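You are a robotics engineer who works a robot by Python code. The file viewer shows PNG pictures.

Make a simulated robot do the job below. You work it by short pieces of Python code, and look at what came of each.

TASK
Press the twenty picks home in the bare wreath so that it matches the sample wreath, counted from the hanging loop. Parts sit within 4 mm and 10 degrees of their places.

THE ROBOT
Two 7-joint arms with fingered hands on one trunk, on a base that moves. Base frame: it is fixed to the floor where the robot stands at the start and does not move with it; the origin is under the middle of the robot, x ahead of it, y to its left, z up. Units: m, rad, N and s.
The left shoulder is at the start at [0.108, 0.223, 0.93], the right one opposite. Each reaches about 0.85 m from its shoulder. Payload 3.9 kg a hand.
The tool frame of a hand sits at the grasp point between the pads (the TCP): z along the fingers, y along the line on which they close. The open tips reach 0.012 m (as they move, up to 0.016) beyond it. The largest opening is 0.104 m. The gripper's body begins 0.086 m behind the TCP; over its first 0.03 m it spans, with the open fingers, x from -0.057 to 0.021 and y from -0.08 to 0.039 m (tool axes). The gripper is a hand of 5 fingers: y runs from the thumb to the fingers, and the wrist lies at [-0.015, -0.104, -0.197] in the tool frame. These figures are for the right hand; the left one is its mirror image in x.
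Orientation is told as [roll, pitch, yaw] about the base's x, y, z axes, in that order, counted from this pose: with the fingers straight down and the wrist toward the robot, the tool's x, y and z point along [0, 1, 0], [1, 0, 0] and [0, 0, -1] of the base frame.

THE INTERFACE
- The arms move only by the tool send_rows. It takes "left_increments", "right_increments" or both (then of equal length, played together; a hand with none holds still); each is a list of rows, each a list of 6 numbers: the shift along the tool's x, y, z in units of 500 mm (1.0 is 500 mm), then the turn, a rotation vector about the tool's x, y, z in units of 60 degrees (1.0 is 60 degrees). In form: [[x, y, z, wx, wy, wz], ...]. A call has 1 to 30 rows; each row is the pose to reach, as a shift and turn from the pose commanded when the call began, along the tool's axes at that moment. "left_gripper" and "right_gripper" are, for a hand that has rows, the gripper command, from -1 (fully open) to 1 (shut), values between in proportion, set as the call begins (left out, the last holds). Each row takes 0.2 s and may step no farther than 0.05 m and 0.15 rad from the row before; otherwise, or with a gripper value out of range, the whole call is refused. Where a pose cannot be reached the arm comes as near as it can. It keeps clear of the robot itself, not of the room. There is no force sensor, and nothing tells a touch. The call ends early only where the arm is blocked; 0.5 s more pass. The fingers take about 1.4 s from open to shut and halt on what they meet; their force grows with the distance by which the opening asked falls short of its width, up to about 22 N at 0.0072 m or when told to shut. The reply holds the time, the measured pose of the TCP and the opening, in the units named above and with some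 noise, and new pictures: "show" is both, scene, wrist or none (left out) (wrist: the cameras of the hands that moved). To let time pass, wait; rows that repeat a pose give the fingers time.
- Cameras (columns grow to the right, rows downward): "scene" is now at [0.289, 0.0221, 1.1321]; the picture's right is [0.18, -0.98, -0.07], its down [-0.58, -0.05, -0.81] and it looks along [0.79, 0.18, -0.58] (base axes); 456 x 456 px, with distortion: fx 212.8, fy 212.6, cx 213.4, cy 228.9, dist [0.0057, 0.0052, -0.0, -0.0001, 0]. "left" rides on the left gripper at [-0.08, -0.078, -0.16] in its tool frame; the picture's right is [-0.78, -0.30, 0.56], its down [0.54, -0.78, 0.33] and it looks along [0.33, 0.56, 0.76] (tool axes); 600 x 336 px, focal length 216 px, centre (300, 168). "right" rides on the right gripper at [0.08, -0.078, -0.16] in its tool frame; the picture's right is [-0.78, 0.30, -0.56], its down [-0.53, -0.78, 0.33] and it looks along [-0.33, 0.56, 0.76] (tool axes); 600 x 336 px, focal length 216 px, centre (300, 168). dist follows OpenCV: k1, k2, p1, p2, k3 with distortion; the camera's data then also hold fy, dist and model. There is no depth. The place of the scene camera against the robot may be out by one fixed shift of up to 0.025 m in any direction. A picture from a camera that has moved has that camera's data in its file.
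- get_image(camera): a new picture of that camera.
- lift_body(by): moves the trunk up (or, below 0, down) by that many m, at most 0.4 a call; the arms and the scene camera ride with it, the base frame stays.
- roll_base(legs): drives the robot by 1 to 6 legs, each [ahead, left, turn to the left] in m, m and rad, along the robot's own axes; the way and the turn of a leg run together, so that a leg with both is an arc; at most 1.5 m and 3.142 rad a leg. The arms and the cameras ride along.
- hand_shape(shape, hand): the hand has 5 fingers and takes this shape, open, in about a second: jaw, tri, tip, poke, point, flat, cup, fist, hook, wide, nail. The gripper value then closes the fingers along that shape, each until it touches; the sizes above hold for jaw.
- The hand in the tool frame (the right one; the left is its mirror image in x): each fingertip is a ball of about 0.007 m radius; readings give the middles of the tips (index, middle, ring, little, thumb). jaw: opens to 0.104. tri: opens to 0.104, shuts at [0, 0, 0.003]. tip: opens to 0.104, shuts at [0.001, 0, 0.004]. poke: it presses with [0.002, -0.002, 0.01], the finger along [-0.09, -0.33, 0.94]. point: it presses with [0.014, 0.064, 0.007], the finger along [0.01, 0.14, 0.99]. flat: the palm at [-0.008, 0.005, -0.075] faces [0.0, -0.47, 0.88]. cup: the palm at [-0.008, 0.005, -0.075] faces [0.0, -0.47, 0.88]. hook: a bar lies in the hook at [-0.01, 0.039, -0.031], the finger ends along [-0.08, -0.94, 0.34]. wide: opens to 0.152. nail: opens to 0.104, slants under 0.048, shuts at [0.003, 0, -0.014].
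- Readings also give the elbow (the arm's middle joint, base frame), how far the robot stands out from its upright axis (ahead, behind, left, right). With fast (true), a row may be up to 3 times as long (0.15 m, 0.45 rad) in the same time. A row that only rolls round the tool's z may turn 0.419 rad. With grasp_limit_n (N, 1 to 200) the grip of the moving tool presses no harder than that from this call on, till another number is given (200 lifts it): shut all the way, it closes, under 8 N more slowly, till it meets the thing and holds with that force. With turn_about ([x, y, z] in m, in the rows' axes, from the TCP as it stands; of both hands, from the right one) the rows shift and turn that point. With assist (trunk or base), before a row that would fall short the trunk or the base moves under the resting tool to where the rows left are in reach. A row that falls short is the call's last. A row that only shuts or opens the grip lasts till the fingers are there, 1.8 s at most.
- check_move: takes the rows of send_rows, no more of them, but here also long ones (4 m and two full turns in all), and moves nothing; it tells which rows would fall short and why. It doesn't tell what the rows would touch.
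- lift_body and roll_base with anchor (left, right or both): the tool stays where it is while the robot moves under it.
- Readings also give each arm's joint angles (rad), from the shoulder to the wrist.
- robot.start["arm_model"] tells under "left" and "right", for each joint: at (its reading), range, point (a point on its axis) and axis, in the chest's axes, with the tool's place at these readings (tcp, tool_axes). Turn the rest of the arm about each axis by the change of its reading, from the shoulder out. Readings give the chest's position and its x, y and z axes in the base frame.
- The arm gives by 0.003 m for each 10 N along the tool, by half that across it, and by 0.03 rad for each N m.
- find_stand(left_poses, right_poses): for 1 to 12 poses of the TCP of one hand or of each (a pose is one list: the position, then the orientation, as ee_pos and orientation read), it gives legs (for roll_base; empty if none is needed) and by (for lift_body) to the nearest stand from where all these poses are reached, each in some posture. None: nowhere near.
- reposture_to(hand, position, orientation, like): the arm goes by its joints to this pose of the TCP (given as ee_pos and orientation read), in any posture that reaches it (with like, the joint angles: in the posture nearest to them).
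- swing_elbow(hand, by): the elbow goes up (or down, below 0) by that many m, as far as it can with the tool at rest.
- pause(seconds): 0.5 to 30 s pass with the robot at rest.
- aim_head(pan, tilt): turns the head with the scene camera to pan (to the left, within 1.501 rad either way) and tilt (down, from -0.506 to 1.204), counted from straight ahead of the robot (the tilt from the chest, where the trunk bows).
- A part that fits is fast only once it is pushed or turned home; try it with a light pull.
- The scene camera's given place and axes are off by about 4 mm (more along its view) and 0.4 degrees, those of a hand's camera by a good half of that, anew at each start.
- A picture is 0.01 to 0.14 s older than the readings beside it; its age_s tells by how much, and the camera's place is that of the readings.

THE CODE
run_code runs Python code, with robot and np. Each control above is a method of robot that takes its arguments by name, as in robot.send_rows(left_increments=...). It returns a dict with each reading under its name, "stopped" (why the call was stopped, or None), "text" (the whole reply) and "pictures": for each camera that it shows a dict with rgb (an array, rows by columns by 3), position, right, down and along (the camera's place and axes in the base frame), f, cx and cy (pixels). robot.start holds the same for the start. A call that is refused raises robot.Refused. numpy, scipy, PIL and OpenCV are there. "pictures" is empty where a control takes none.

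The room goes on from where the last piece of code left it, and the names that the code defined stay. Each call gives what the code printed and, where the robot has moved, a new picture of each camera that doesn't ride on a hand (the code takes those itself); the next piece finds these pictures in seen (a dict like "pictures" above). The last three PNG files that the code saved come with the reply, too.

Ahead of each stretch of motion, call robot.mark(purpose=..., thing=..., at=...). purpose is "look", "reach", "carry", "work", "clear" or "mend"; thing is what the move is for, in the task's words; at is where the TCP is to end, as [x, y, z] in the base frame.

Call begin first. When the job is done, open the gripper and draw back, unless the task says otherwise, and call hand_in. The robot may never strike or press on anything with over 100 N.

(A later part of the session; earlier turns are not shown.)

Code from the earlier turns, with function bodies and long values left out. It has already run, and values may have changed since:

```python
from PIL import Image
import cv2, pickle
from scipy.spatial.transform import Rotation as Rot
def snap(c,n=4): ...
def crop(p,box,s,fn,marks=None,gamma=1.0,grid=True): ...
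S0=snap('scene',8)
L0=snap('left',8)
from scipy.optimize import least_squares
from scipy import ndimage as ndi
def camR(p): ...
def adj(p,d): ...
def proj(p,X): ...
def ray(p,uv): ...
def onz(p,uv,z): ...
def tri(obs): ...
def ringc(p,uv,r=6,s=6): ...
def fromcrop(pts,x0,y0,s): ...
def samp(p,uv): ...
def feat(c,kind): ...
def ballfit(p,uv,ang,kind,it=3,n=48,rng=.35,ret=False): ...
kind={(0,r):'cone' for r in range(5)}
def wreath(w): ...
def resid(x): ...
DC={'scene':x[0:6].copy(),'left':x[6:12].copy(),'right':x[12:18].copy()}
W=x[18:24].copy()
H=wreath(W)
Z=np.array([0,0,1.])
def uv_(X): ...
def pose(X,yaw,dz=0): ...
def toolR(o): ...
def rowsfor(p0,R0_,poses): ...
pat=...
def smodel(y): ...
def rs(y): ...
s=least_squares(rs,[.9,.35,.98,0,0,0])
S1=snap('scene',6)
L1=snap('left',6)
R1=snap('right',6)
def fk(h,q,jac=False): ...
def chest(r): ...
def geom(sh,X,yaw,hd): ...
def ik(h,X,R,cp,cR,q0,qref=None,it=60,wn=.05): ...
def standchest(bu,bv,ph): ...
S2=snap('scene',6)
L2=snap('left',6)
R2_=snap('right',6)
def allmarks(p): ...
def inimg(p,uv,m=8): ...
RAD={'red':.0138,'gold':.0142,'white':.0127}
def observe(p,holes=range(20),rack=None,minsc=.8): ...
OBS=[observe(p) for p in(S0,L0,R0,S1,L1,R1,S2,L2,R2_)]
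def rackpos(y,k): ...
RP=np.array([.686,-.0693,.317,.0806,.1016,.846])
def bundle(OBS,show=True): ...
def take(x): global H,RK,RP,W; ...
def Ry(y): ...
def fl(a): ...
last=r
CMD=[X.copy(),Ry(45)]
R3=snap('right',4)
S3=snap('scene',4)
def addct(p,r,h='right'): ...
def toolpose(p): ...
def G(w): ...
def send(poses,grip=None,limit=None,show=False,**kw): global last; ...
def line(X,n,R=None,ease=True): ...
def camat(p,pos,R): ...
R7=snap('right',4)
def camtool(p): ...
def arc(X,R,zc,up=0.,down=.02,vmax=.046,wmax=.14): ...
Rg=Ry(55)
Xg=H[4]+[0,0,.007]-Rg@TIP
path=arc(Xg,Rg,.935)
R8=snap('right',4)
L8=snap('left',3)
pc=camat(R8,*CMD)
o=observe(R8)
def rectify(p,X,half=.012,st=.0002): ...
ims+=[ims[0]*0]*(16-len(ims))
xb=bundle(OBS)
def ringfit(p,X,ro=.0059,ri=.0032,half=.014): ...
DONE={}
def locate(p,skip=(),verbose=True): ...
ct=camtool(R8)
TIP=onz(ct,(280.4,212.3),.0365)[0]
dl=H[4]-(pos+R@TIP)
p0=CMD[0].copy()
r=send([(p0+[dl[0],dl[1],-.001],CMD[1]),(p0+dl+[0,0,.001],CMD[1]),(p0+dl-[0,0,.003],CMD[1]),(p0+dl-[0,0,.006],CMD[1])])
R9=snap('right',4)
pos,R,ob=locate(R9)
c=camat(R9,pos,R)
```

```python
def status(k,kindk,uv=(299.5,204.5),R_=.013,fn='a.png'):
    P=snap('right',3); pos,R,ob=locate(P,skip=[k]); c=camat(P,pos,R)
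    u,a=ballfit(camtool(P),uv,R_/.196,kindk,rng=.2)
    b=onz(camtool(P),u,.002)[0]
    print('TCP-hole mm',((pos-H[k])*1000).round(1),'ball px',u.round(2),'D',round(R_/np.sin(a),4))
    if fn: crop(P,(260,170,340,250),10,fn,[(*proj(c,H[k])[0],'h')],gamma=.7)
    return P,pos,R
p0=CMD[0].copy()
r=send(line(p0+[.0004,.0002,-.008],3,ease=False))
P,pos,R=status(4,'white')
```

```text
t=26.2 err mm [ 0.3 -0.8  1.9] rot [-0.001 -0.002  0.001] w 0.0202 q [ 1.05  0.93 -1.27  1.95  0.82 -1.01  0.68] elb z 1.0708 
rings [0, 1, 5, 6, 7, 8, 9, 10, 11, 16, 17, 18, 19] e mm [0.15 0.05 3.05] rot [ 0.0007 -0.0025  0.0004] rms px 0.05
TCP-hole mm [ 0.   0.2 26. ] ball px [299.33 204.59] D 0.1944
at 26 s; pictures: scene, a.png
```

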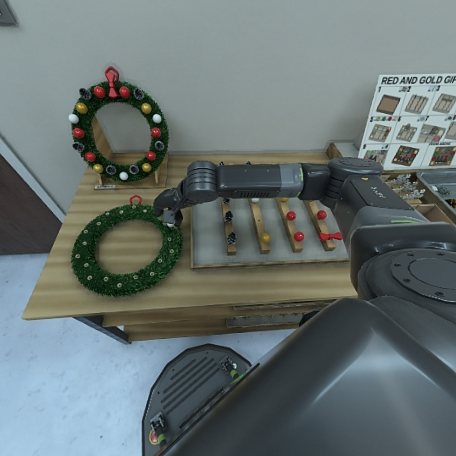

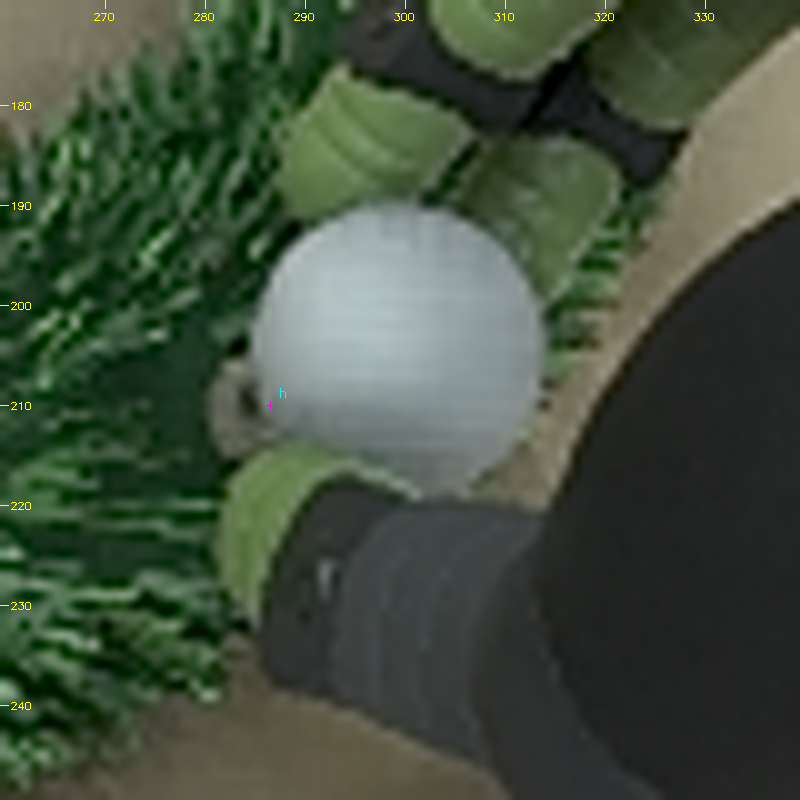

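```python
p0=CMD[0].copy()
r=send(line(p0+[0,0,-.009],3,ease=False))
P,pos,R=status(4,'white'); print(r['right_fingertips'])
```

```text
t=27.3 err mm [ 0.7 -0.3  3.6] rot [ 0.001 -0.    -0.001] w 0.0205 q [ 1.03  0.93 -1.28  1.94  0.8  -0.99  0.68] elb z 1.0668 
rings [0, 1, 5, 6, 7, 8, 9, 10] e mm [0.47 0.55 4.01] rot [ 0.0021 -0.0016  0.0023] rms px 0.04
TCP-hole mm [ 0.3  0.7 17.9] ball px [299.69 205.02] D 0.1929
[[0.009, 0.0155, 0.0036], [-0.0089, 0.0159, 0.0026], [-0.0246, -0.004, -0.066], [-0.0375, -0.0052, -0.0705], [0.0022, -0.0178, 0.0027]]
at 27 s; pictures: scene, a.png
```

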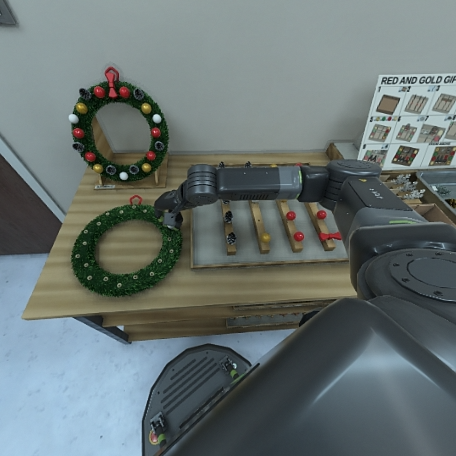

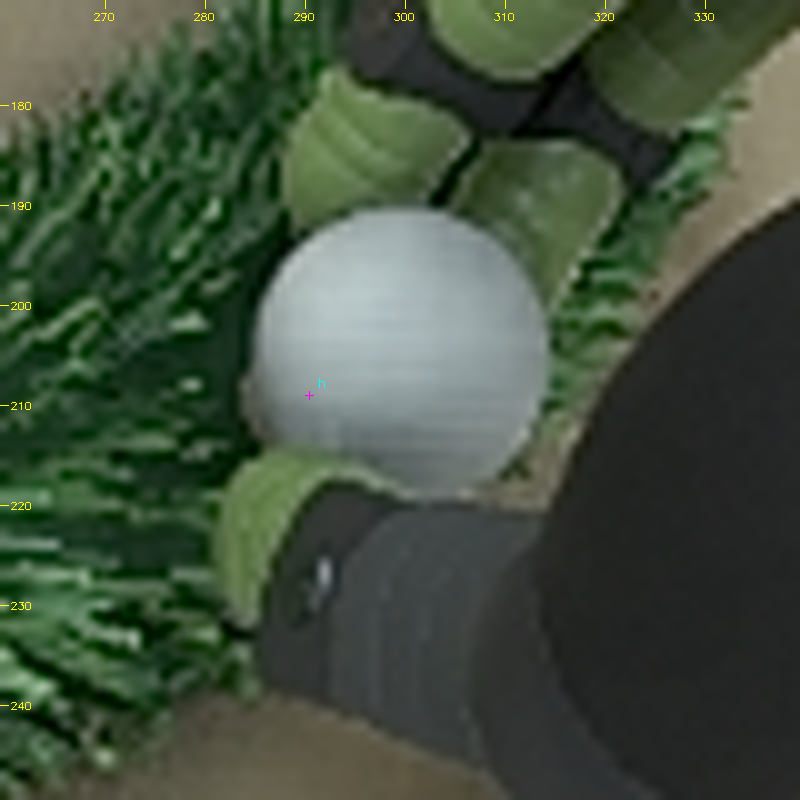

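```python
def heighton(c,u,k):
    "height over socket k where ray u passes its axis, and sideways miss"
    d=ray(c,u)[0]; o_=c['position']; t=((H[k]-o_)[:2]@d[:2])/(d[:2]@d[:2]); X=o_+t*d
    return (X[2]-H[k][2])*1000, np.cross(np.r_[d[:2],0]/np.linalg.norm(d[:2]),X-H[k])[2]*1000
print(heighton(camat(P,pos,R),(299.69,205.02),4))
p0=CMD[0].copy()
r=send(line(p0+[0,0,-.004],2,ease=False))
P,pos,R=status(4,'white'); print(r['right_fingertips'])
u,a=ballfit(camtool(P),(299.5,204.5),.013/.196,'white',rng=.2); print(heighton(camat(P,pos,R),u,4))
```

```text
(np.float64(16.544154316580627), np.float64(0.47421877121027456))
t=28.0 err mm [-0.8 -0.   2.2] rot [-0.     0.002 -0.001] w 0.0212 q [ 1.02  0.92 -1.28  1.93  0.8  -0.98  0.68] elb z 1.0626 
rings [0, 1, 5, 6, 7, 8, 9, 10, 17, 18, 19] e mm [-0.22  0.09  2.74] rot [ 0.0006 -0.0001  0.0026] rms px 0.05
TCP-hole mm [-0.3  0.2 12.7] ball px [304.37 203.7 ] D 0.1902
[[0.0094, 0.0129, 0.0029], [-0.0094, 0.0151, 0.0027], [-0.0246, -0.004, -0.066], [-0.0375, -0.0052, -0.0705], [0.0008, -0.0172, 0.0016]]
(np.float64(17.4592718453922), np.float64(0.07999045913899988))
at 28 s; pictures: scene, a.png
```

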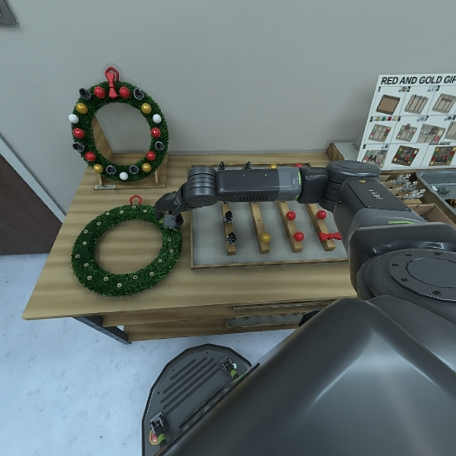

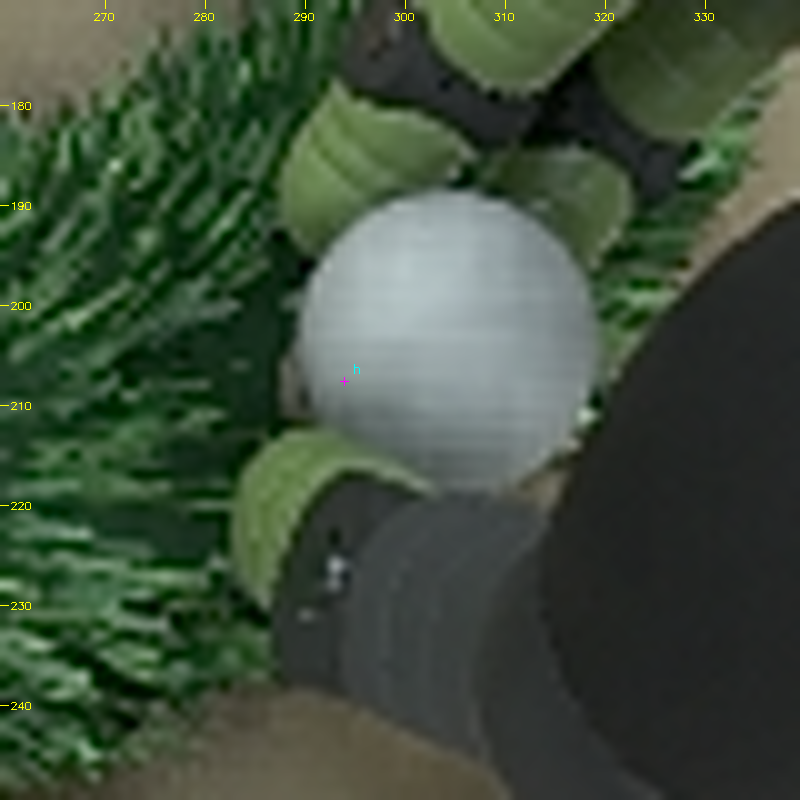

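```python
def A_(p):
    for i,o in enumerate(OBS):
        if o['p'] is p: return adj(p,DC[p['name']]+xb[30+6*i:36+6*i])
    return adj(p,DC[p['name']])
# sample pose from ball outlines
y0=np.array([.9103,.3673,.9758,*s.x[3:6]]) if False else None
Rs0=np.array([[0.5794,-0.3261,-0.747],[0.1976,0.9453,-0.2594],[0.7907,0.0027,0.6121]]); Rs0=Rot.from_matrix(Rs0).as_matrix()
RAD.update(white=.013,gold=.014,red=.014)
def sP(y):
    R=Rot.from_rotvec(y[3:6]).as_matrix()@Rs0; P=wreath([0,0,0,0,W[4],W[5]]); P[:,2]=[RAD.get(t,.014)-.013 for t in pat]
    return P@R.T+y[:3],R
ys=np.array([.904,.364,.978,0,0,0])
views=[L0,L1,L2,R2_,R3,R8,S0,S2,R1]
for it in range(2):
    SO=[]
    for p in views:
        c=A_(p); Pp,_=sP(ys)
        for k in range(20):
            if pat[k] in RAD and (Pp[k]-c['position'])@c['along']>.05:
                uv=proj(c,Pp[k])[0]; D=np.linalg.norm(Pp[k]-c['position'])
                if inimg(p,uv,8+.014/D*216):
                    try: u,a=ballfit(c,uv,RAD[pat[k]]/D,pat[k])
                    except Exception: continue
                    if abs(np.sin(a)*D/RAD[pat[k]]-1)<.1 and np.linalg.norm(u-uv)<4: SO.append((c,k,u))
    s=least_squares(lambda y:np.concatenate([proj(c,sP(y)[0][k])[0]-u for c,k,u in SO]),ys,loss='soft_l1',f_scale=.3,x_scale=.001); ys=s.x; print(len(SO),ys,np.sqrt(np.mean(s.fun**2)))
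Ps,Rs=sP(ys)
def rectP(p,O,ex,ey,half=.035,st=.00025):
    n=int(half/st); g=np.arange(-n,n+1)*st; GX,GY=np.meshgrid(g,g)
    uv=proj(p,O+GX.ravel()[:,None]*ex+GY.ravel()[:,None]*ey).astype(np.float32)
    return np.clip(cv2.remap(p['rgb'].astype(np.float32),uv[:,0].reshape(GX.shape),uv[:,1].reshape(GX.shape),cv2.INTER_CUBIC),0,255).astype(np.uint8)
e0=np.array([np.cos(W[3]),np.sin(W[3]),0]); e1=np.cross(Z,e0)
row1=[rectP(A_(p),np.r_[W[:2],W[2]-.02]+.175*e0,-e1,-e0) for p in(L0,L2,R2_,R3,R8,R1)]
row2=[rectP(A_(p),ys[:3]+Rs@[.175,0,-.037],-Rs[:,1],-Rs[:,0]) for p in(L0,L1,R2_,S2,S1,S3)]
Image.fromarray(np.vstack([np.hstack(row1),np.hstack(row2)])).save('a.png')
crop(P,(350,0,600,190),6,'b.png',gamma=.6)
```

```text
60 [ 0.9028  0.3624  0.9784 -0.0039  0.0038 -0.0096] 0.2574153504889578
60 [ 0.9028  0.3625  0.9784 -0.0039  0.0032 -0.0099] 0.4899084493531837
at 28 s; pictures: a.png, b.png
```

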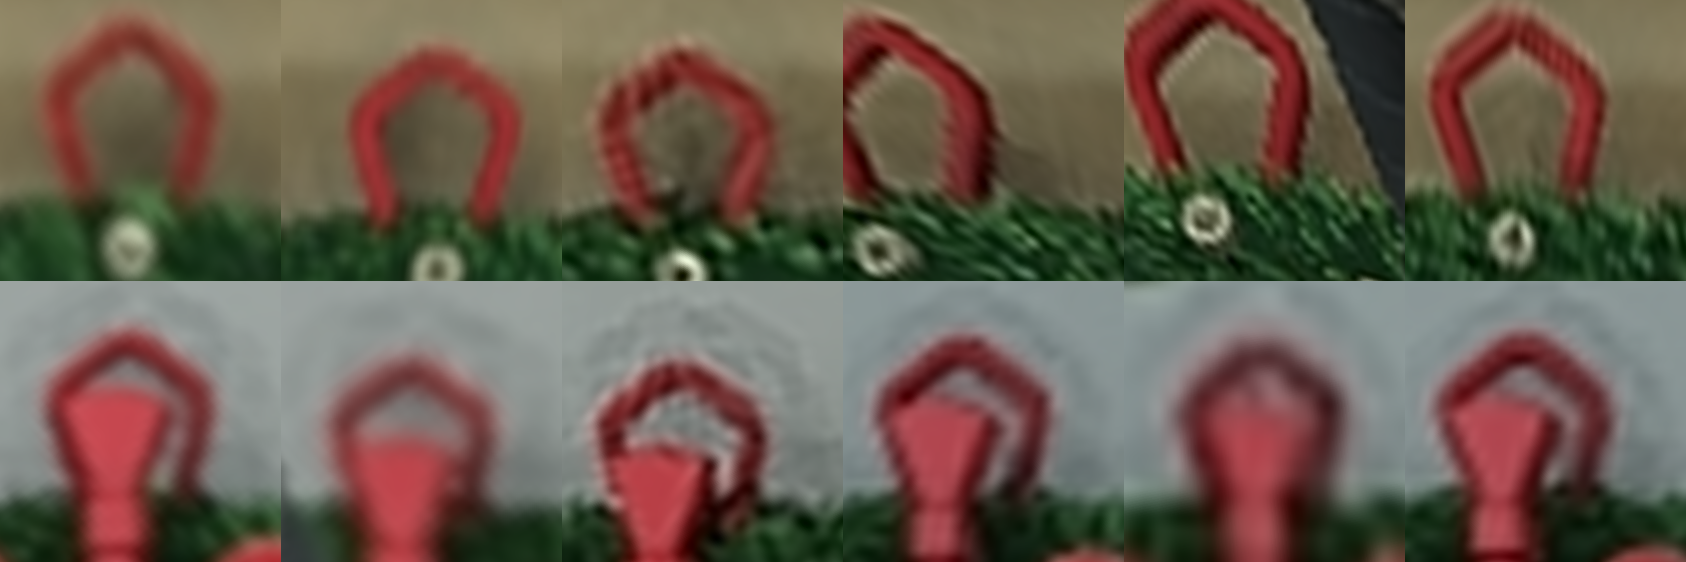

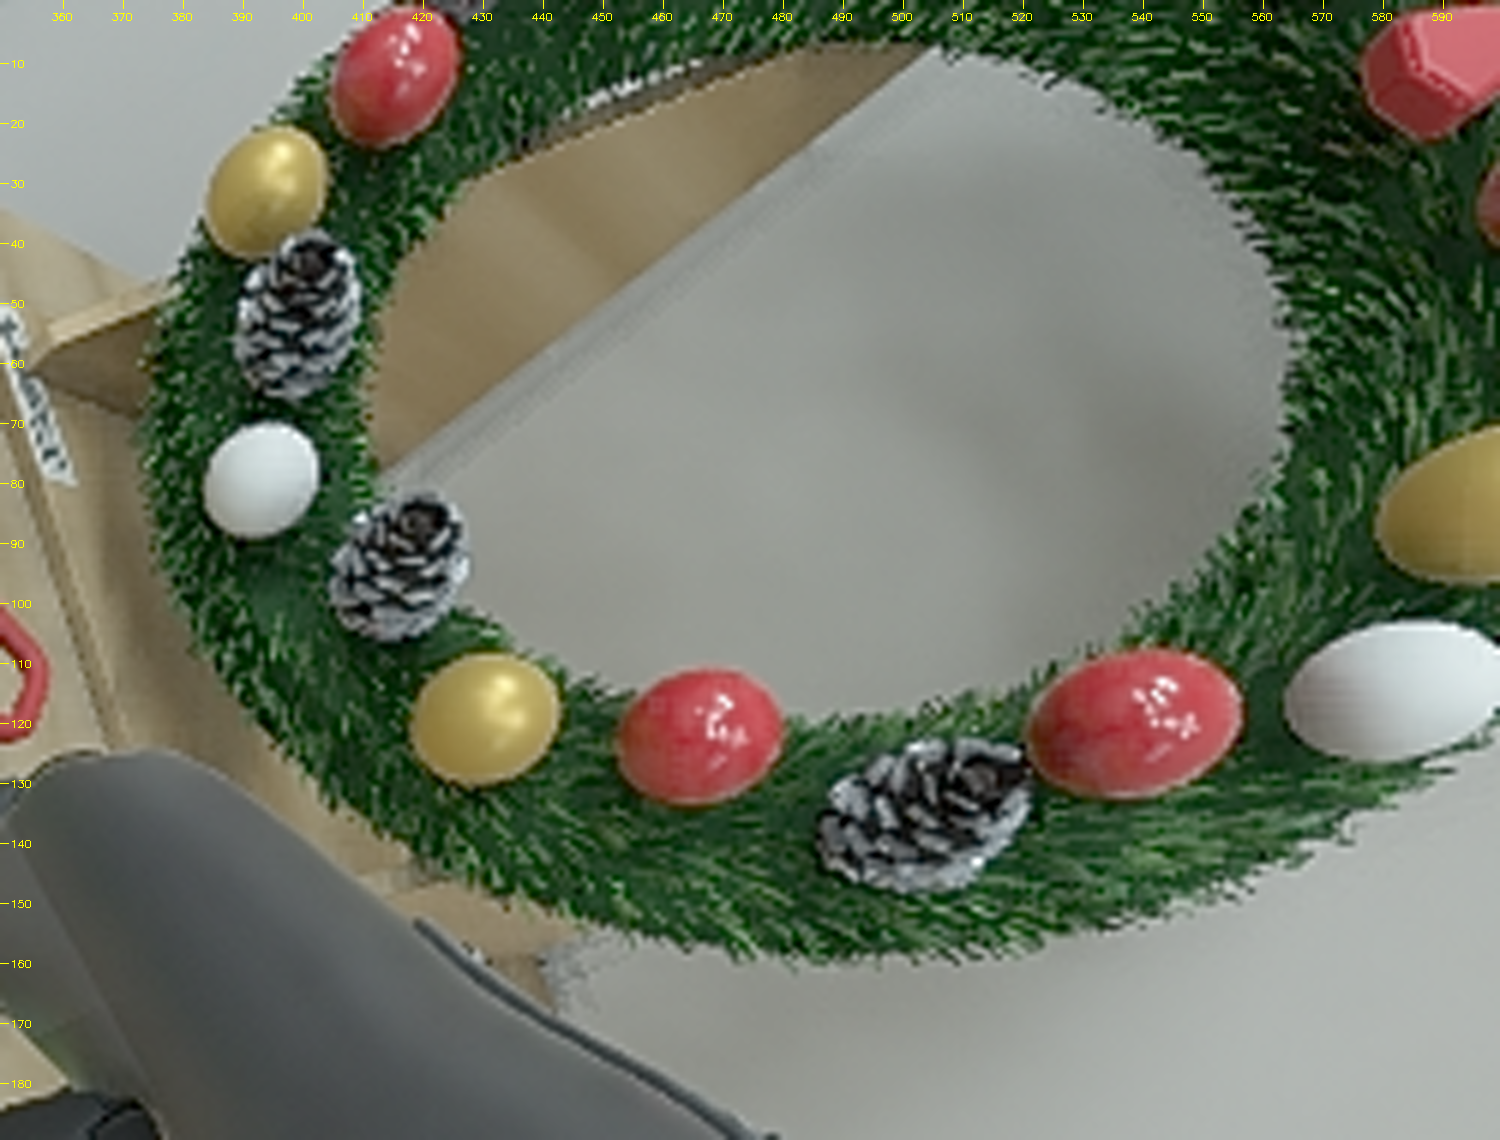

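```python
def tilepts(views,pts,O,ex,ey):
    return [(A_(p),proj(A_(p),O+(x_-140)*.00025*ex+(y_-140)*.00025*ey)[0]) for p,(x_,y_) in zip(views,pts)]
o1=tilepts((L0,L2,R2_,R3,R8,R1),[(131,31),(156,63),(120,63),(35,35),(91,12),(112,27)],np.r_[W[:2],W[2]-.02]+.175*e0,-e1,-e0)
X1=tri(o1); print((X1-np.r_[W[:3]])@np.stack([e0,e1,Z],1),[(proj(c,X1)[0]-u).round(1) for c,u in o1])
o2=tilepts((L0,L1,R2_,S2,S1),[(131,64),(131,90),(119,96),(125,71),(136,74)],ys[:3]+Rs@[.175,0,-.037],-Rs[:,1],-Rs[:,0])
for oo in(o2,o2[:3]):
    X2=tri(oo); print(Rs.T@(X2-ys[:3]),[(proj(c,X2)[0]-u).round(1) for c,u in oo])
# with the apex's radius known from the bare wreath
rad=(X1-W[:3])@e0
for c,u in o2:
    s=least_squares(lambda h:proj(c,ys[:3]+Rs@[rad,0,h[0]])[0]-u,[-.03]); print(s.x,s.fun)
```

```text
[ 0.1858 -0.0003 -0.0008] [array([0.2, 0.3]), array([ 0.1, -0.1]), array([-0. ,  0.2]), array([0.2, 0.5]), array([ 1.1, -0.5]), array([-0.5,  0.1])]
[ 0.1852 -0.0007 -0.0189] [array([0.1, 0.2]), array([ 0.1, -0.1]), array([0.2, 0. ]), array([-0.4,  0. ]), array([ 0.1, -0. ])]
[ 0.1849 -0.0008 -0.0171] [array([-0.1,  0.1]), array([ 0.1, -0. ]), array([ 0. , -0.1])]
[-0.0195] [-0.1032  0.2787]
[-0.0221] [-0.0125 -0.0872]
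[-0.0209] [ 0.3164 -0.1066]
[-0.0218] [-0.2694  0.2253]
[-0.0212] [-0.0097  0.0021]
at 28 s; pictures: none, as the robot has not moved
```

```python
p0=CMD[0].copy()
r=send(line(p0+[0,0,.011],3,ease=False),grip=1,limit=3)
P,pos,R=status(4,'white'); print(r['right_fingertips'])
u,a=ballfit(camtool(P),(299.5,204.5),.013/.196,'white',rng=.3); print(u,heighton(camat(P,pos,R),u,4))
```

```text
t=29.1 err mm [ 0.5 -0.4 -1.2] rot [-0.002 -0.002 -0.002] w 0.0183 q [ 1.04  0.93 -1.27  1.95  0.81 -1.    0.68] elb z 1.0685 
rings [0, 1, 5, 6, 7, 8, 9, 10, 11, 16, 17, 18, 19] e mm [ 0.06 -0.58 -6.2 ] rot [ 0.0139  0.01   -0.0003] rms px 0.05
TCP-hole mm [-0.1 -0.5 14.7] ball px [302.85 203.83] D 0.1909
[[0.0087, 0.0153, 0.0039], [-0.0089, 0.0172, 0.0033], [-0.0254, -0.0054, -0.0623], [-0.0366, -0.0069, -0.0672], [0.0007, -0.0184, 0.0033]]
[302.8061 203.9005] (np.float64(17.14181965569994), np.float64(-0.3837102155725778))
at 29 s; pictures: scene, a.png
```

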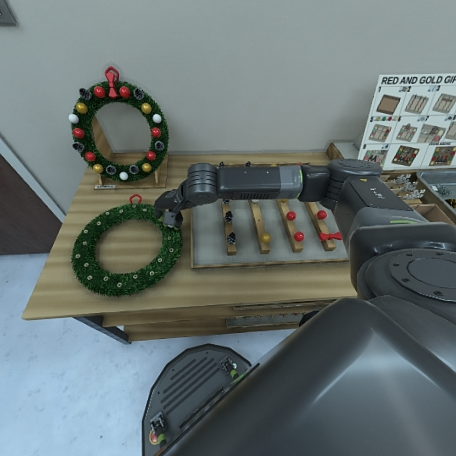

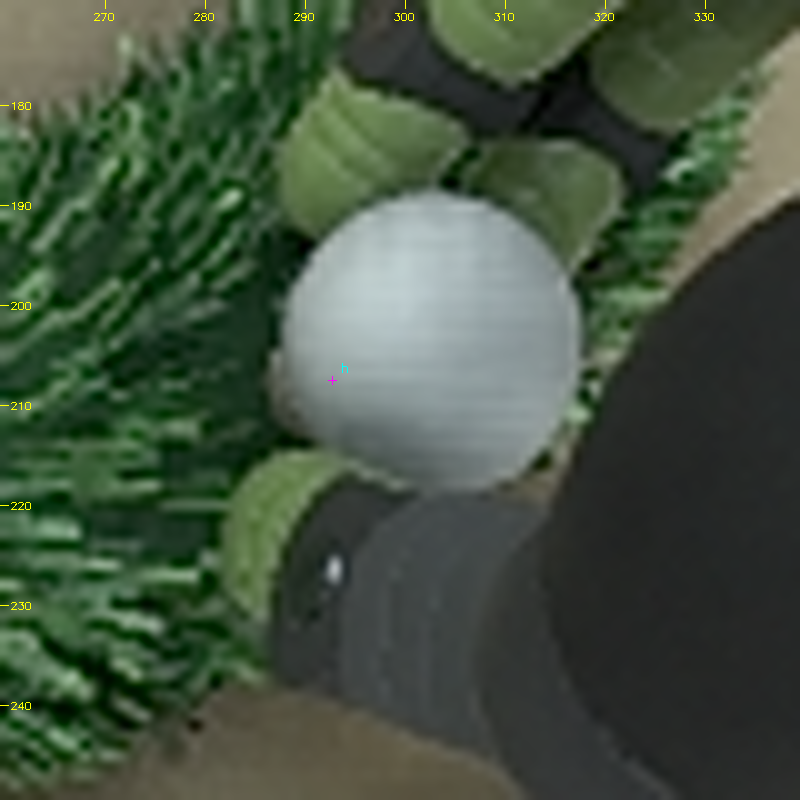

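```python
DONE[4]='white'; LEFT=set(kind)-{(1,1)}
RK={k:rackpos(RP,k) for k in kind}; print(RK[(1,1)],RK[(1,2)])
p0=CMD[0].copy()
robot.mark(purpose='clear',thing='white ball pick',at=fl(p0+[0,0,.03]))
r=send(line(p0-[0,0,.005],1))
def checked(path):
    t=robot.check_move(right_increments=rowsfor(*CMD,path))['text']
    if not t.startswith('every row'): raise RuntimeError(t)
    return path
def reach(k,yaw,bz=.004,w=.042,zc=.915,lead=2):
    Rg=Ry(yaw); X=RK[k]-Rg@np.array([-.0003,-.0004,bz])
    path=[tuple(CMD)]*lead+arc(X,Rg,zc,up=.025,down=.03)
    checked(path)
    robot.mark(purpose='reach',thing=NAME[kind[k]],at=fl(X))
    return send(path,grip=G(w))
NAME={'white':'white ball pick','red':'red ball pick','gold':'gold ball pick','cone':'pine cone pick','bow':'bow pick'}
r=reach((1,2),40)
Pa=snap('right',3); ct=camtool(Pa)
u,a=ballfit(ct,proj(ct,[0,0,.004])[0],.013/.198,'white',rng=.25); print(u,.013/np.sin(a),onz(ct,u,.004))
crop(Pa,(255,160,345,250),8,'a.png',[(*proj(ct,[-.0003,-.0004,.004])[0],'')])
```

```text
[ 0.7874 -0.1398  0.849 ] [ 0.8633 -0.1152  0.849 ]
t=29.7 err mm [ 0.7 -1.  -1.2] rot [-0.003  0.001 -0.001] w 0.0187 q [ 1.03  0.93 -1.28  1.94  0.8  -0.99  0.68] elb z 1.0645 
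t=34.0 err mm [-1.  -0.9 -1.3] rot [ 0.001  0.    -0.002] w 0.0415 q [ 0.88  1.56 -1.25  1.82  1.31 -0.54  0.23] elb z 1.1688 
[299.8103 205.7195] 0.1980963278187241 [[-0.0012  0.0004  0.004 ]]
at 34 s; pictures: scene, a.png
```

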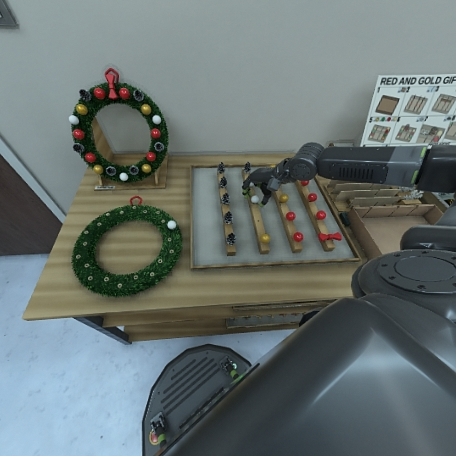

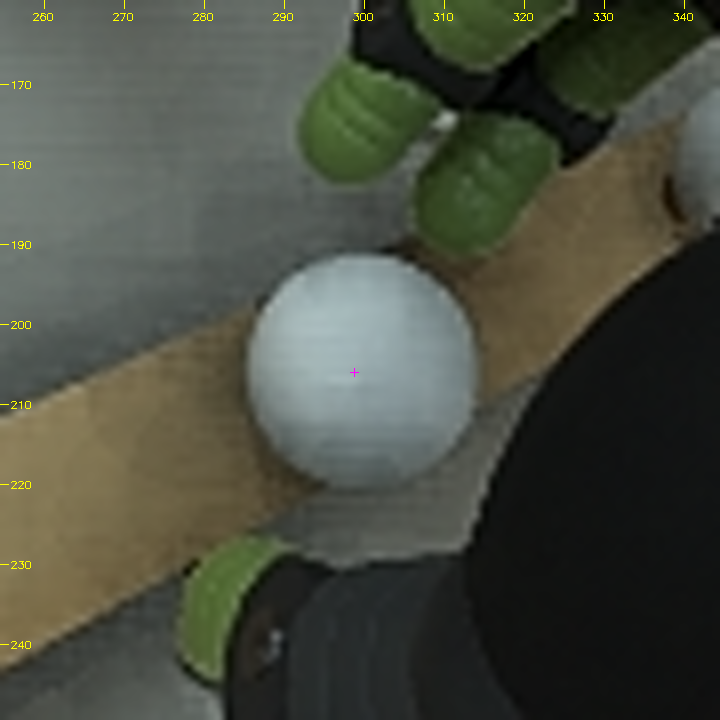

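```python
def lift(k,hole,dz=.055):
    robot.mark(purpose='carry',thing=NAME[kind[k]],at=fl(H[hole]+[0,0,.02]))
    r=send(line(CMD[0]+[0,0,dz],4)); LEFT.discard(k); return snap('right',3)
r=send([(CMD[0]+[0,0,.0015],CMD[1])]*2,grip=1,limit=20)
print(r['right_fingertips'])
Pb=lift((1,2),10); ct=camtool(Pb); print(last['right_fingertips'])
u,a=ballfit(ct,proj(ct,[0,0,.004])[0],.013/.198,'white',rng=.2); print(u,.013/np.sin(a),onz(ct,u,.004))
crop(Pb,(260,180,330,240),14,'a.png',[(*proj(ct,[-.0003,-.0004,.004+.0345])[0],'')],gamma=.8)
```

```text
t=34.9 err mm [-1.3 -1.2 -0.7] rot [ 0.001  0.    -0.002] w 0.0168 q [ 0.88  1.57 -1.24  1.82  1.31 -0.55  0.23] elb z 1.1689 
[[0.0079, 0.0164, 0.0037], [-0.0089, 0.0177, 0.0055], [-0.0244, -0.0073, -0.0558], [-0.0362, -0.0083, -0.0623], [0.0, -0.0201, 0.0043]]
t=36.4 err mm [-0.2 -1.9 -0.5] rot [ 0.    -0.001 -0.002] w 0.0172 q [ 0.94  1.63 -1.16  1.88  1.42 -0.68  0.18] elb z 1.186 
[[0.0096, 0.0138, 0.004], [-0.0089, 0.018, 0.0044], [-0.0249, -0.0056, -0.0648], [-0.0366, -0.007, -0.0696], [-0.0004, -0.017, 0.0032]]
[299.1815 206.7244] 0.20695705269564313 [[-0.0009 -0.0008  0.004 ]]
at 36 s; pictures: scene, a.png
```

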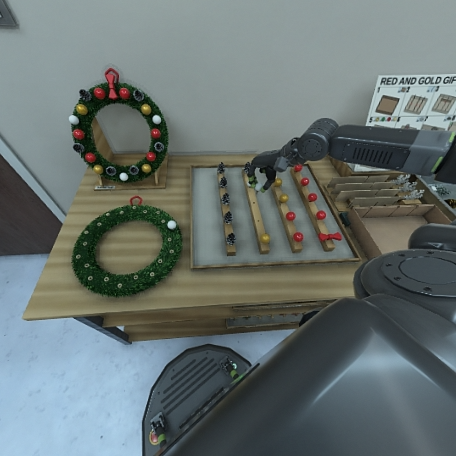

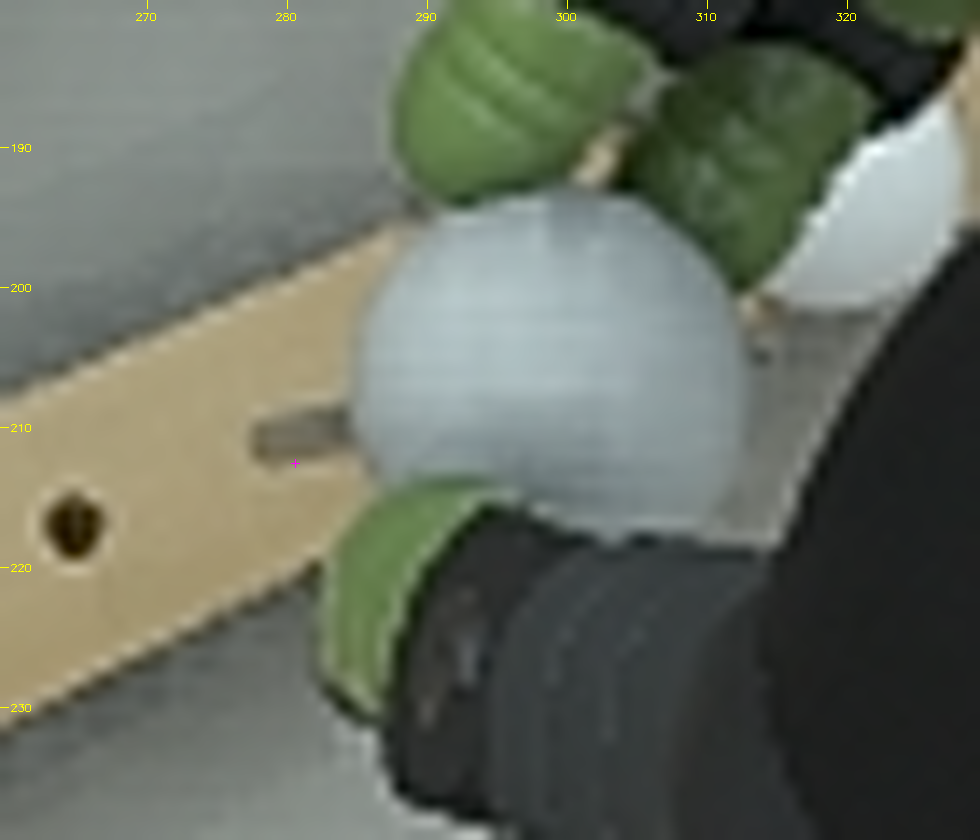

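```python
Pb=snap('right',6); Sb=snap('scene',8); Lb=snap('left',4); ct=camtool(Pb)
u,a,E=ballfit(ct,(299.2,206.7),.013/.2,'white',rng=.15,ret=True); print(u,.013/np.sin(a))
crop(Pb,(270,185,325,230),18,'a.png',[(*e,'') for e in E],gamma=.8)
sa=adj(Sb,DC['scene']+xb[30+6*10:36+6*10])
uu=proj(sa,CMD[0])[0].astype(int); crop(Sb,(uu[0]-20,uu[1]-15,uu[0]+20,uu[1]+25),20,'b.png',[(*proj(sa,CMD[0]+CMD[1]@np.array(v))[0],'') for v in([0,0,.004],[0,0,.0385])],gamma=.7)
```

```text
[299.1685 206.6803] 0.20725587637560938
at 36 s; pictures: a.png, b.png
```

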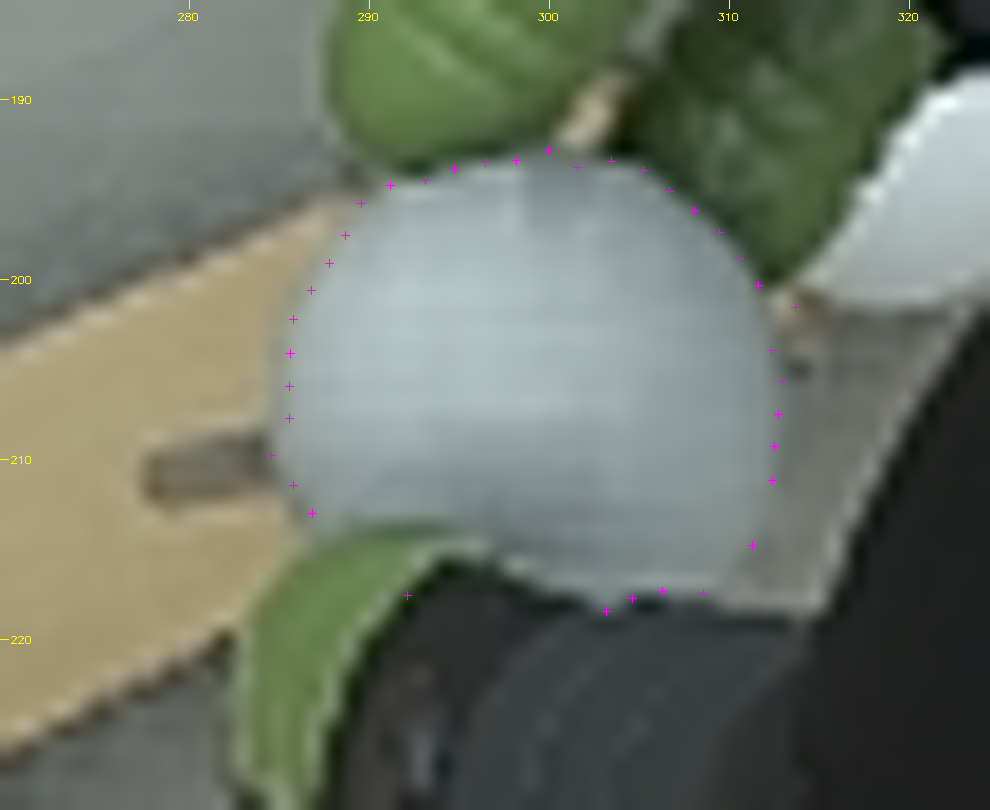

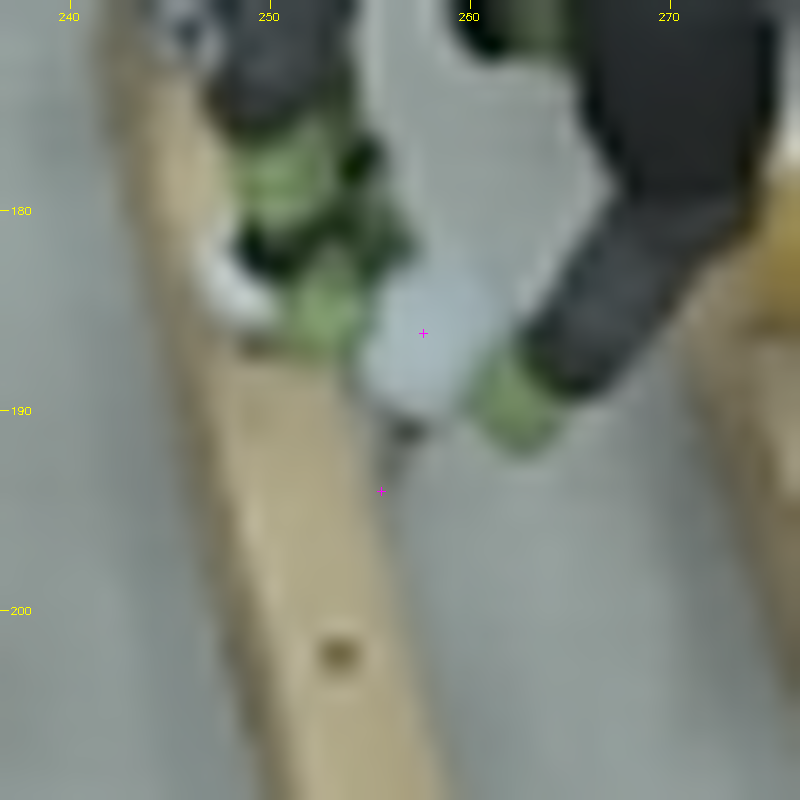

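```python
def lum(p): return p['rgb']@np.array([.299,.587,.114])
def circfit(c,uv,ang,free=False,rng=2.2,angles=None):
    "ball outline by colour-edge strength; radius fixed unless free"
    Y=lum(c); d0=ray(c,uv)[0]; a=np.cross(d0,c['down']);a/=np.linalg.norm(a);b=np.cross(d0,a)
    n=72; th=np.arange(n)*2*np.pi/n; d=d0.copy(); an=ang
    for it in range(3):
        w_=(rng if it==0 else 1.3)/c['f']; rs=an+np.linspace(-w_-1/c['f'],w_+1/c['f'],41)
        D=d*np.cos(rs)[None,:,None]+np.sin(rs)[None,:,None]*(np.cos(th)[:,None,None]*a+np.sin(th)[:,None,None]*b)
        Uu=proj(c,c['position']+D.reshape(-1,3)); Vv=samp(c,Uu).reshape(n,41,3)
        Gd=ndi.gaussian_filter1d(Vv,2,axis=1,order=1,mode='nearest'); Gm=np.sqrt(3*(Gd@np.array([.3,.59,.11]))**2+(Gd**2).sum(-1)/3)
        j=Gm.argmax(1); w=Gm.max(1); ok=(j>2)&(j<38)&(w>.6)
        out=Vv[:,-1]; ok&=~((out[:,1]>1.2*out[:,2])&(out[:,1]>1.08*out[:,0])&(out[:,1]>55)&(c.get('nofinger',True)))
        E=D[np.arange(n),j][ok]
        def res(x):
            dd=d+x[0]*a+x[1]*b; dd/=np.linalg.norm(dd)
            return np.r_[(np.arccos(np.clip(E@dd,-1,1))-x[2])*c['f'],(x[2]-ang)*c['f']*(.1 if free else 30)]
        s=least_squares(res,[0,0,ang],loss='cauchy',f_scale=.25,x_scale=.001); d=d+s.x[0]*a+s.x[1]*b; d/=np.linalg.norm(d); an=s.x[2]
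    return proj(c,c['position']+d)[0],an,int((np.abs(s.fun[:-1])<.4).sum())
def tipfit(p,ub,rb,ut):
    Y=lum(p).astype(np.float32); x0,y0=int(ut[0])-14,int(ut[1])-14; s=5
    Yc=cv2.resize(Y[y0:y0+29,x0:x0+36],None,fx=s,fy=s,interpolation=cv2.INTER_CUBIC)
    k=cv2.getStructuringElement(cv2.MORPH_ELLIPSE,(6*s+1,6*s+1)); T=cv2.morphologyEx(Yc,cv2.MORPH_CLOSE,k)-Yc
    gy,gx=np.mgrid[:T.shape[0],:T.shape[1]]; gx=(gx+.5)/s-.5+x0; gy=(gy+.5)/s-.5+y0
    ub=np.array(ub); m=(np.hypot(gx-ub[0],gy-ub[1])>rb+.8)&(np.hypot(gx-ut[0],gy-ut[1])<8)&(((gx-283)+(gy-216.5)*1.0<0)|(gy<213))
    gx,gy,T=gx[m],gy[m],np.minimum(T[m],np.percentile(T[m],92))
    def sc(t):
        e=ub-t; L=np.linalg.norm(e); e=e/L; al=(gx-t[0])*e[0]+(gy-t[1])*e[1]; pe=-(gx-t[0])*e[1]+(gy-t[1])*e[0]
        dist=np.hypot(np.minimum(al,0)/.84,pe); M=1/(1+np.exp((dist-1.9)/.3))
        return np.corrcoef(M,T)[0,1] if M.std()>1e-3 else 0
    best=max(((sc(np.array(ut)+[i,j]),i,j) for i in np.arange(-4.5,4.6,.75) for j in np.arange(-4.5,4.6,.75)))
    from scipy.optimize import minimize
    t0=np.array(ut)+best[1:]; o=minimize(lambda t:-sc(t),t0,method='Nelder-Mead',options=dict(xatol=.02,fatol=1e-4,initial_simplex=[t0,t0+[.4,0],t0+[0,.4]]))
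    return o.x,-o.fun
def ontip(ct,ut,Bc,L):
    d=ray(ct,ut)[0]; w=ct['position']-Bc; b=w@d; disc=b*b-(w@w-L*L); return ct['position']+d*(-b+np.sqrt(disc))
for P_,z in((R7,.002),(Pb,.0055)):
    ct=camtool(P_); D=np.linalg.norm([0,0,z]-ct['position'])
    u,a,n=circfit(ct,proj(ct,[-.0004,-.0004,z])[0],.013/D); uf,af,nf=circfit(ct,u,.013/D,free=True)
    ut,sc=tipfit(P_,u,.013/D*216,proj(ct,[0,0,z+.0345])[0]); Bc=onz(ct,u,z)[0]; T=ontip(ct,ut,Bc,.0345)
    print(u,n,uf,.013/np.sin(af),nf,D,'tip',ut,sc,Bc,T,np.degrees((T-Bc)[:2]/.0345))
```

```text
[299.5045 204.7327] 26 [299.2322 204.7622] 0.1949472467748779 33 0.19910325587194624 tip [280.3785 212.6341] 0.9771006718254294 [0.0004 0.0001 0.002 ] [ 0.0007 -0.0014  0.0365] [ 0.455  -2.4455]
[298.5695 206.9623] 20 [298.7793 206.7834] 0.20781994586722555 27 0.20194810012685707 tip [278.9292 211.1516] 0.9794946687521698 [-0.0012 -0.0006  0.0055] [0.0014 0.0006 0.0399] [4.3    2.0354]
at 36 s; pictures: none, as the robot has not moved
```

```python
def upright(yaw,s):
    R=Ry(yaw); v=R@(s/np.linalg.norm(s)); ax=np.cross(v,-Z); n=np.linalg.norm(ax)
    return R if n<1e-9 else Rot.from_rotvec(ax/n*np.arcsin(n)).as_matrix()@R
def carry(hole,yaw,zc=.937,gap=.007):
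    Rg=upright(yaw,TIP-BC); X=H[hole]+[0,0,gap]-Rg@TIP
    r=send(checked(arc(X,Rg,zc,down=.025)))
    return hover(hole)
def hover(hole,fn='a.png'):
    P=snap('right',3); pos,R,ob=locate(P,skip=[hole]); c=camat(P,pos,R)
    uh,sc,_=ringfit(c,H[hole],half=.011)
    dl=H[hole]-(pos+R@TIP); print('to go mm',(dl*1000).round(2),'own ring',None if uh is None else (uh-proj(c,H[hole])[0]).round(2),round(float(sc),2))
    crop(P,(255,175,330,240),12,fn,[(*proj(c,H[hole])[0],'h'),(*proj(camtool(P),TIP)[0],'t'),(*proj(camtool(P),BC)[0],'b')],gamma=.7)
    return P,pos,R,dl
BC=onz(ct,(298.7,206.95),.005)[0]; TIP=ontip(ct,ut,BC,.0345); print(BC,TIP)
P,pos,R,dl=carry(10,50)
```

```text
[-0.0011 -0.0008  0.005 ] [0.0016 0.0004 0.0394]
t=40.3 err mm [-1.4  0.1 -0.7] rot [-0.     0.004  0.003] w 0.0158 q [ 1.15  0.33 -1.46  2.05  0.56 -1.62  1.24] elb z 1.0383 
rings [5, 6, 7, 8, 11, 12, 13, 14, 15, 16] e mm [-1.96 -0.43 -0.17] rot [0.0007 0.0029 0.0016] rms px 0.07
to go mm [ 2.08  0.4  -6.83] own ring [-0.1   0.04] 0.85
at 40 s; pictures: scene, a.png
```

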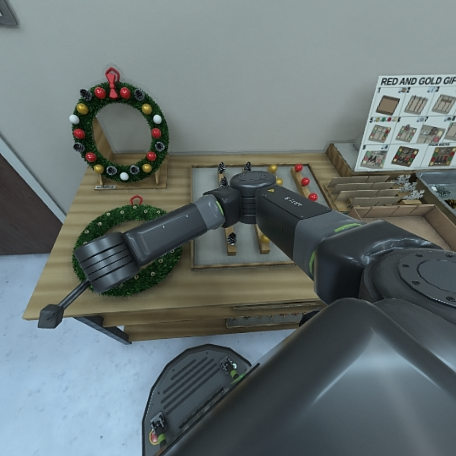

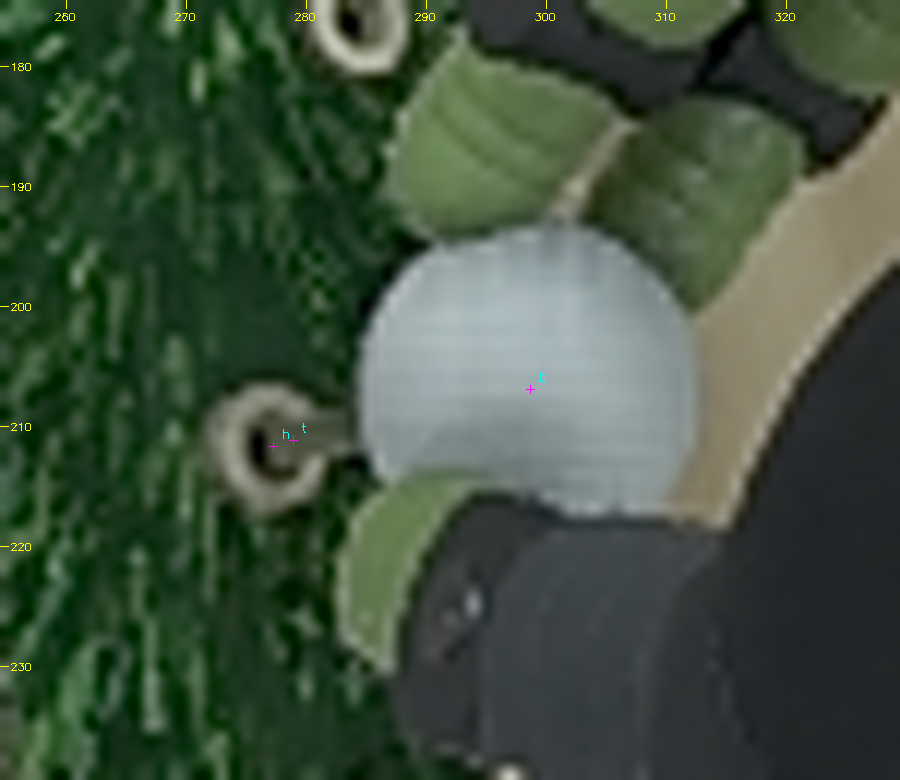

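```python
P=snap('right',8); ct=camtool(P)
print(circfit(ct,(298.6,207),.013/.2015))
crop(P,(268,200,295,222),36,'a.png',[(*proj(camtool(P),TIP)[0],'t')],gamma=.55)
```

```text
(array([298.5375, 206.9163]), np.float64(0.06452150634471995), 35)
at 40 s; pictures: a.png
```

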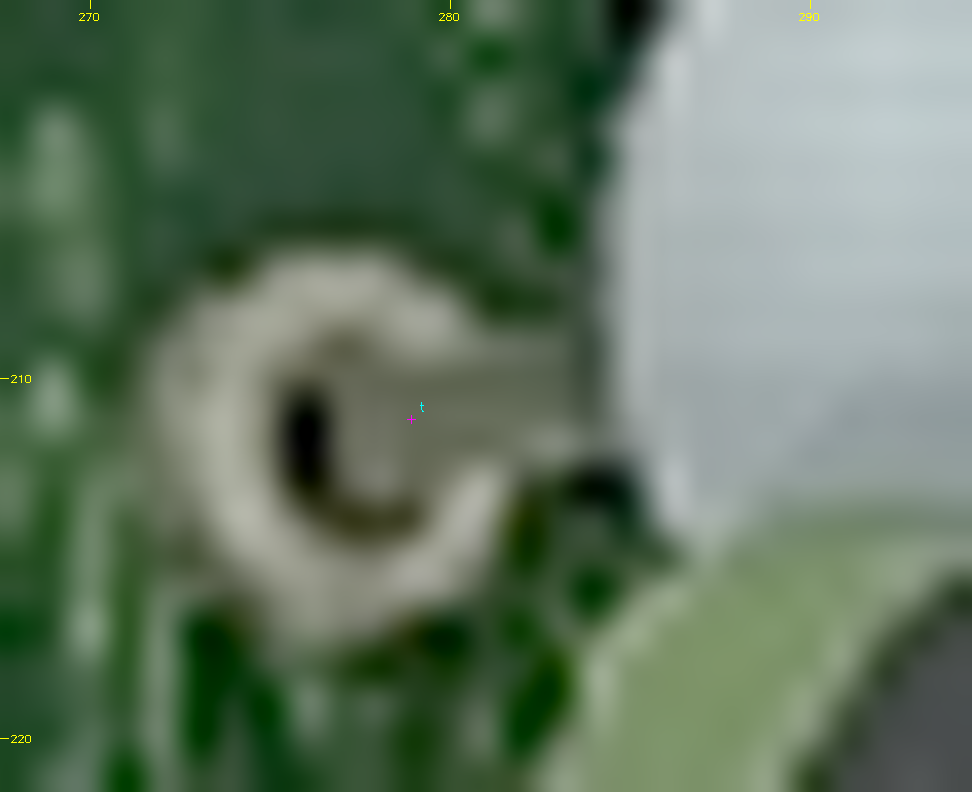

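```python
BC=onz(ct,(298.55,206.9),.0055)[0]; TIP=ontip(ct,(278.4,211.15),BC,.0345); print(BC,TIP)
dl=H[10]-(pos+R@TIP); print(dl*1000)
def insert(hole,dl,depth,name):
    p0=CMD[0].copy(); Rr=CMD[1]; lat=np.r_[dl[:2],0]; top=p0+dl
    robot.mark(purpose='work',thing=f'{name} into its socket',at=fl(top-[0,0,depth]))
    zs=[-dl[2]-.001,.002,-.002]+list(-np.linspace(.002,depth,int(np.ceil((depth-.002)/.0055))+1)[1:])
    return send([(top+[0,0,z],Rr) for z in zs])
def ballstat(hole,Rb,fn='a.png',uv=None):
    P=snap('right',3); pos,R,ob=locate(P,skip=[hole]); c=camat(P,pos,R); ct=camtool(P)
    cands=[]
    for z in(0,-.003,-.006):
        cands.append(circfit(ct,proj(ct,BC+[0,0,z])[0],Rb/np.linalg.norm(BC+[0,0,z]-ct['position'])))
    u,a,n=max(cands,key=lambda t:t[2]); h=heighton(c,u,hole)
    print('TCP-hole mm',((pos-H[hole])*1000).round(1),'ball px',u.round(2),n,'slip px',(u-proj(ct,BC)[0]).round(1),'ball over rim, side',np.round(h,1))
    if fn: crop(P,(260,170,340,250),9,fn,[(*proj(c,H[hole])[0],'h'),(*u,'b')],gamma=.7)
    return P,pos,R,h[0]
r=insert(10,dl,.017,NAME['white'])
P,pos,R,h=ballstat(10,.013)
```

```text
[-0.0011 -0.0006  0.0055] [0.002  0.0003 0.0398]
[ 2.4186  0.3843 -6.3346]
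t=41.9 err mm [-1.2  0.9  3.9] rot [0.002 0.004 0.002] w 0.0159 q [ 1.12  0.34 -1.48  2.02  0.52 -1.57  1.23] elb z 1.0318 
rings [5, 6, 7, 8, 12, 13, 14, 15] e mm [-3.05  0.04  4.72] rot [0.0028 0.0033 0.0052] rms px 0.06
TCP-hole mm [-1.6  1.8 27.8] ball px [299.21 207.46] 36 slip px [0.7 0.6] ball over rim, side [22.8  0.1]
at 42 s; pictures: scene, a.png
```

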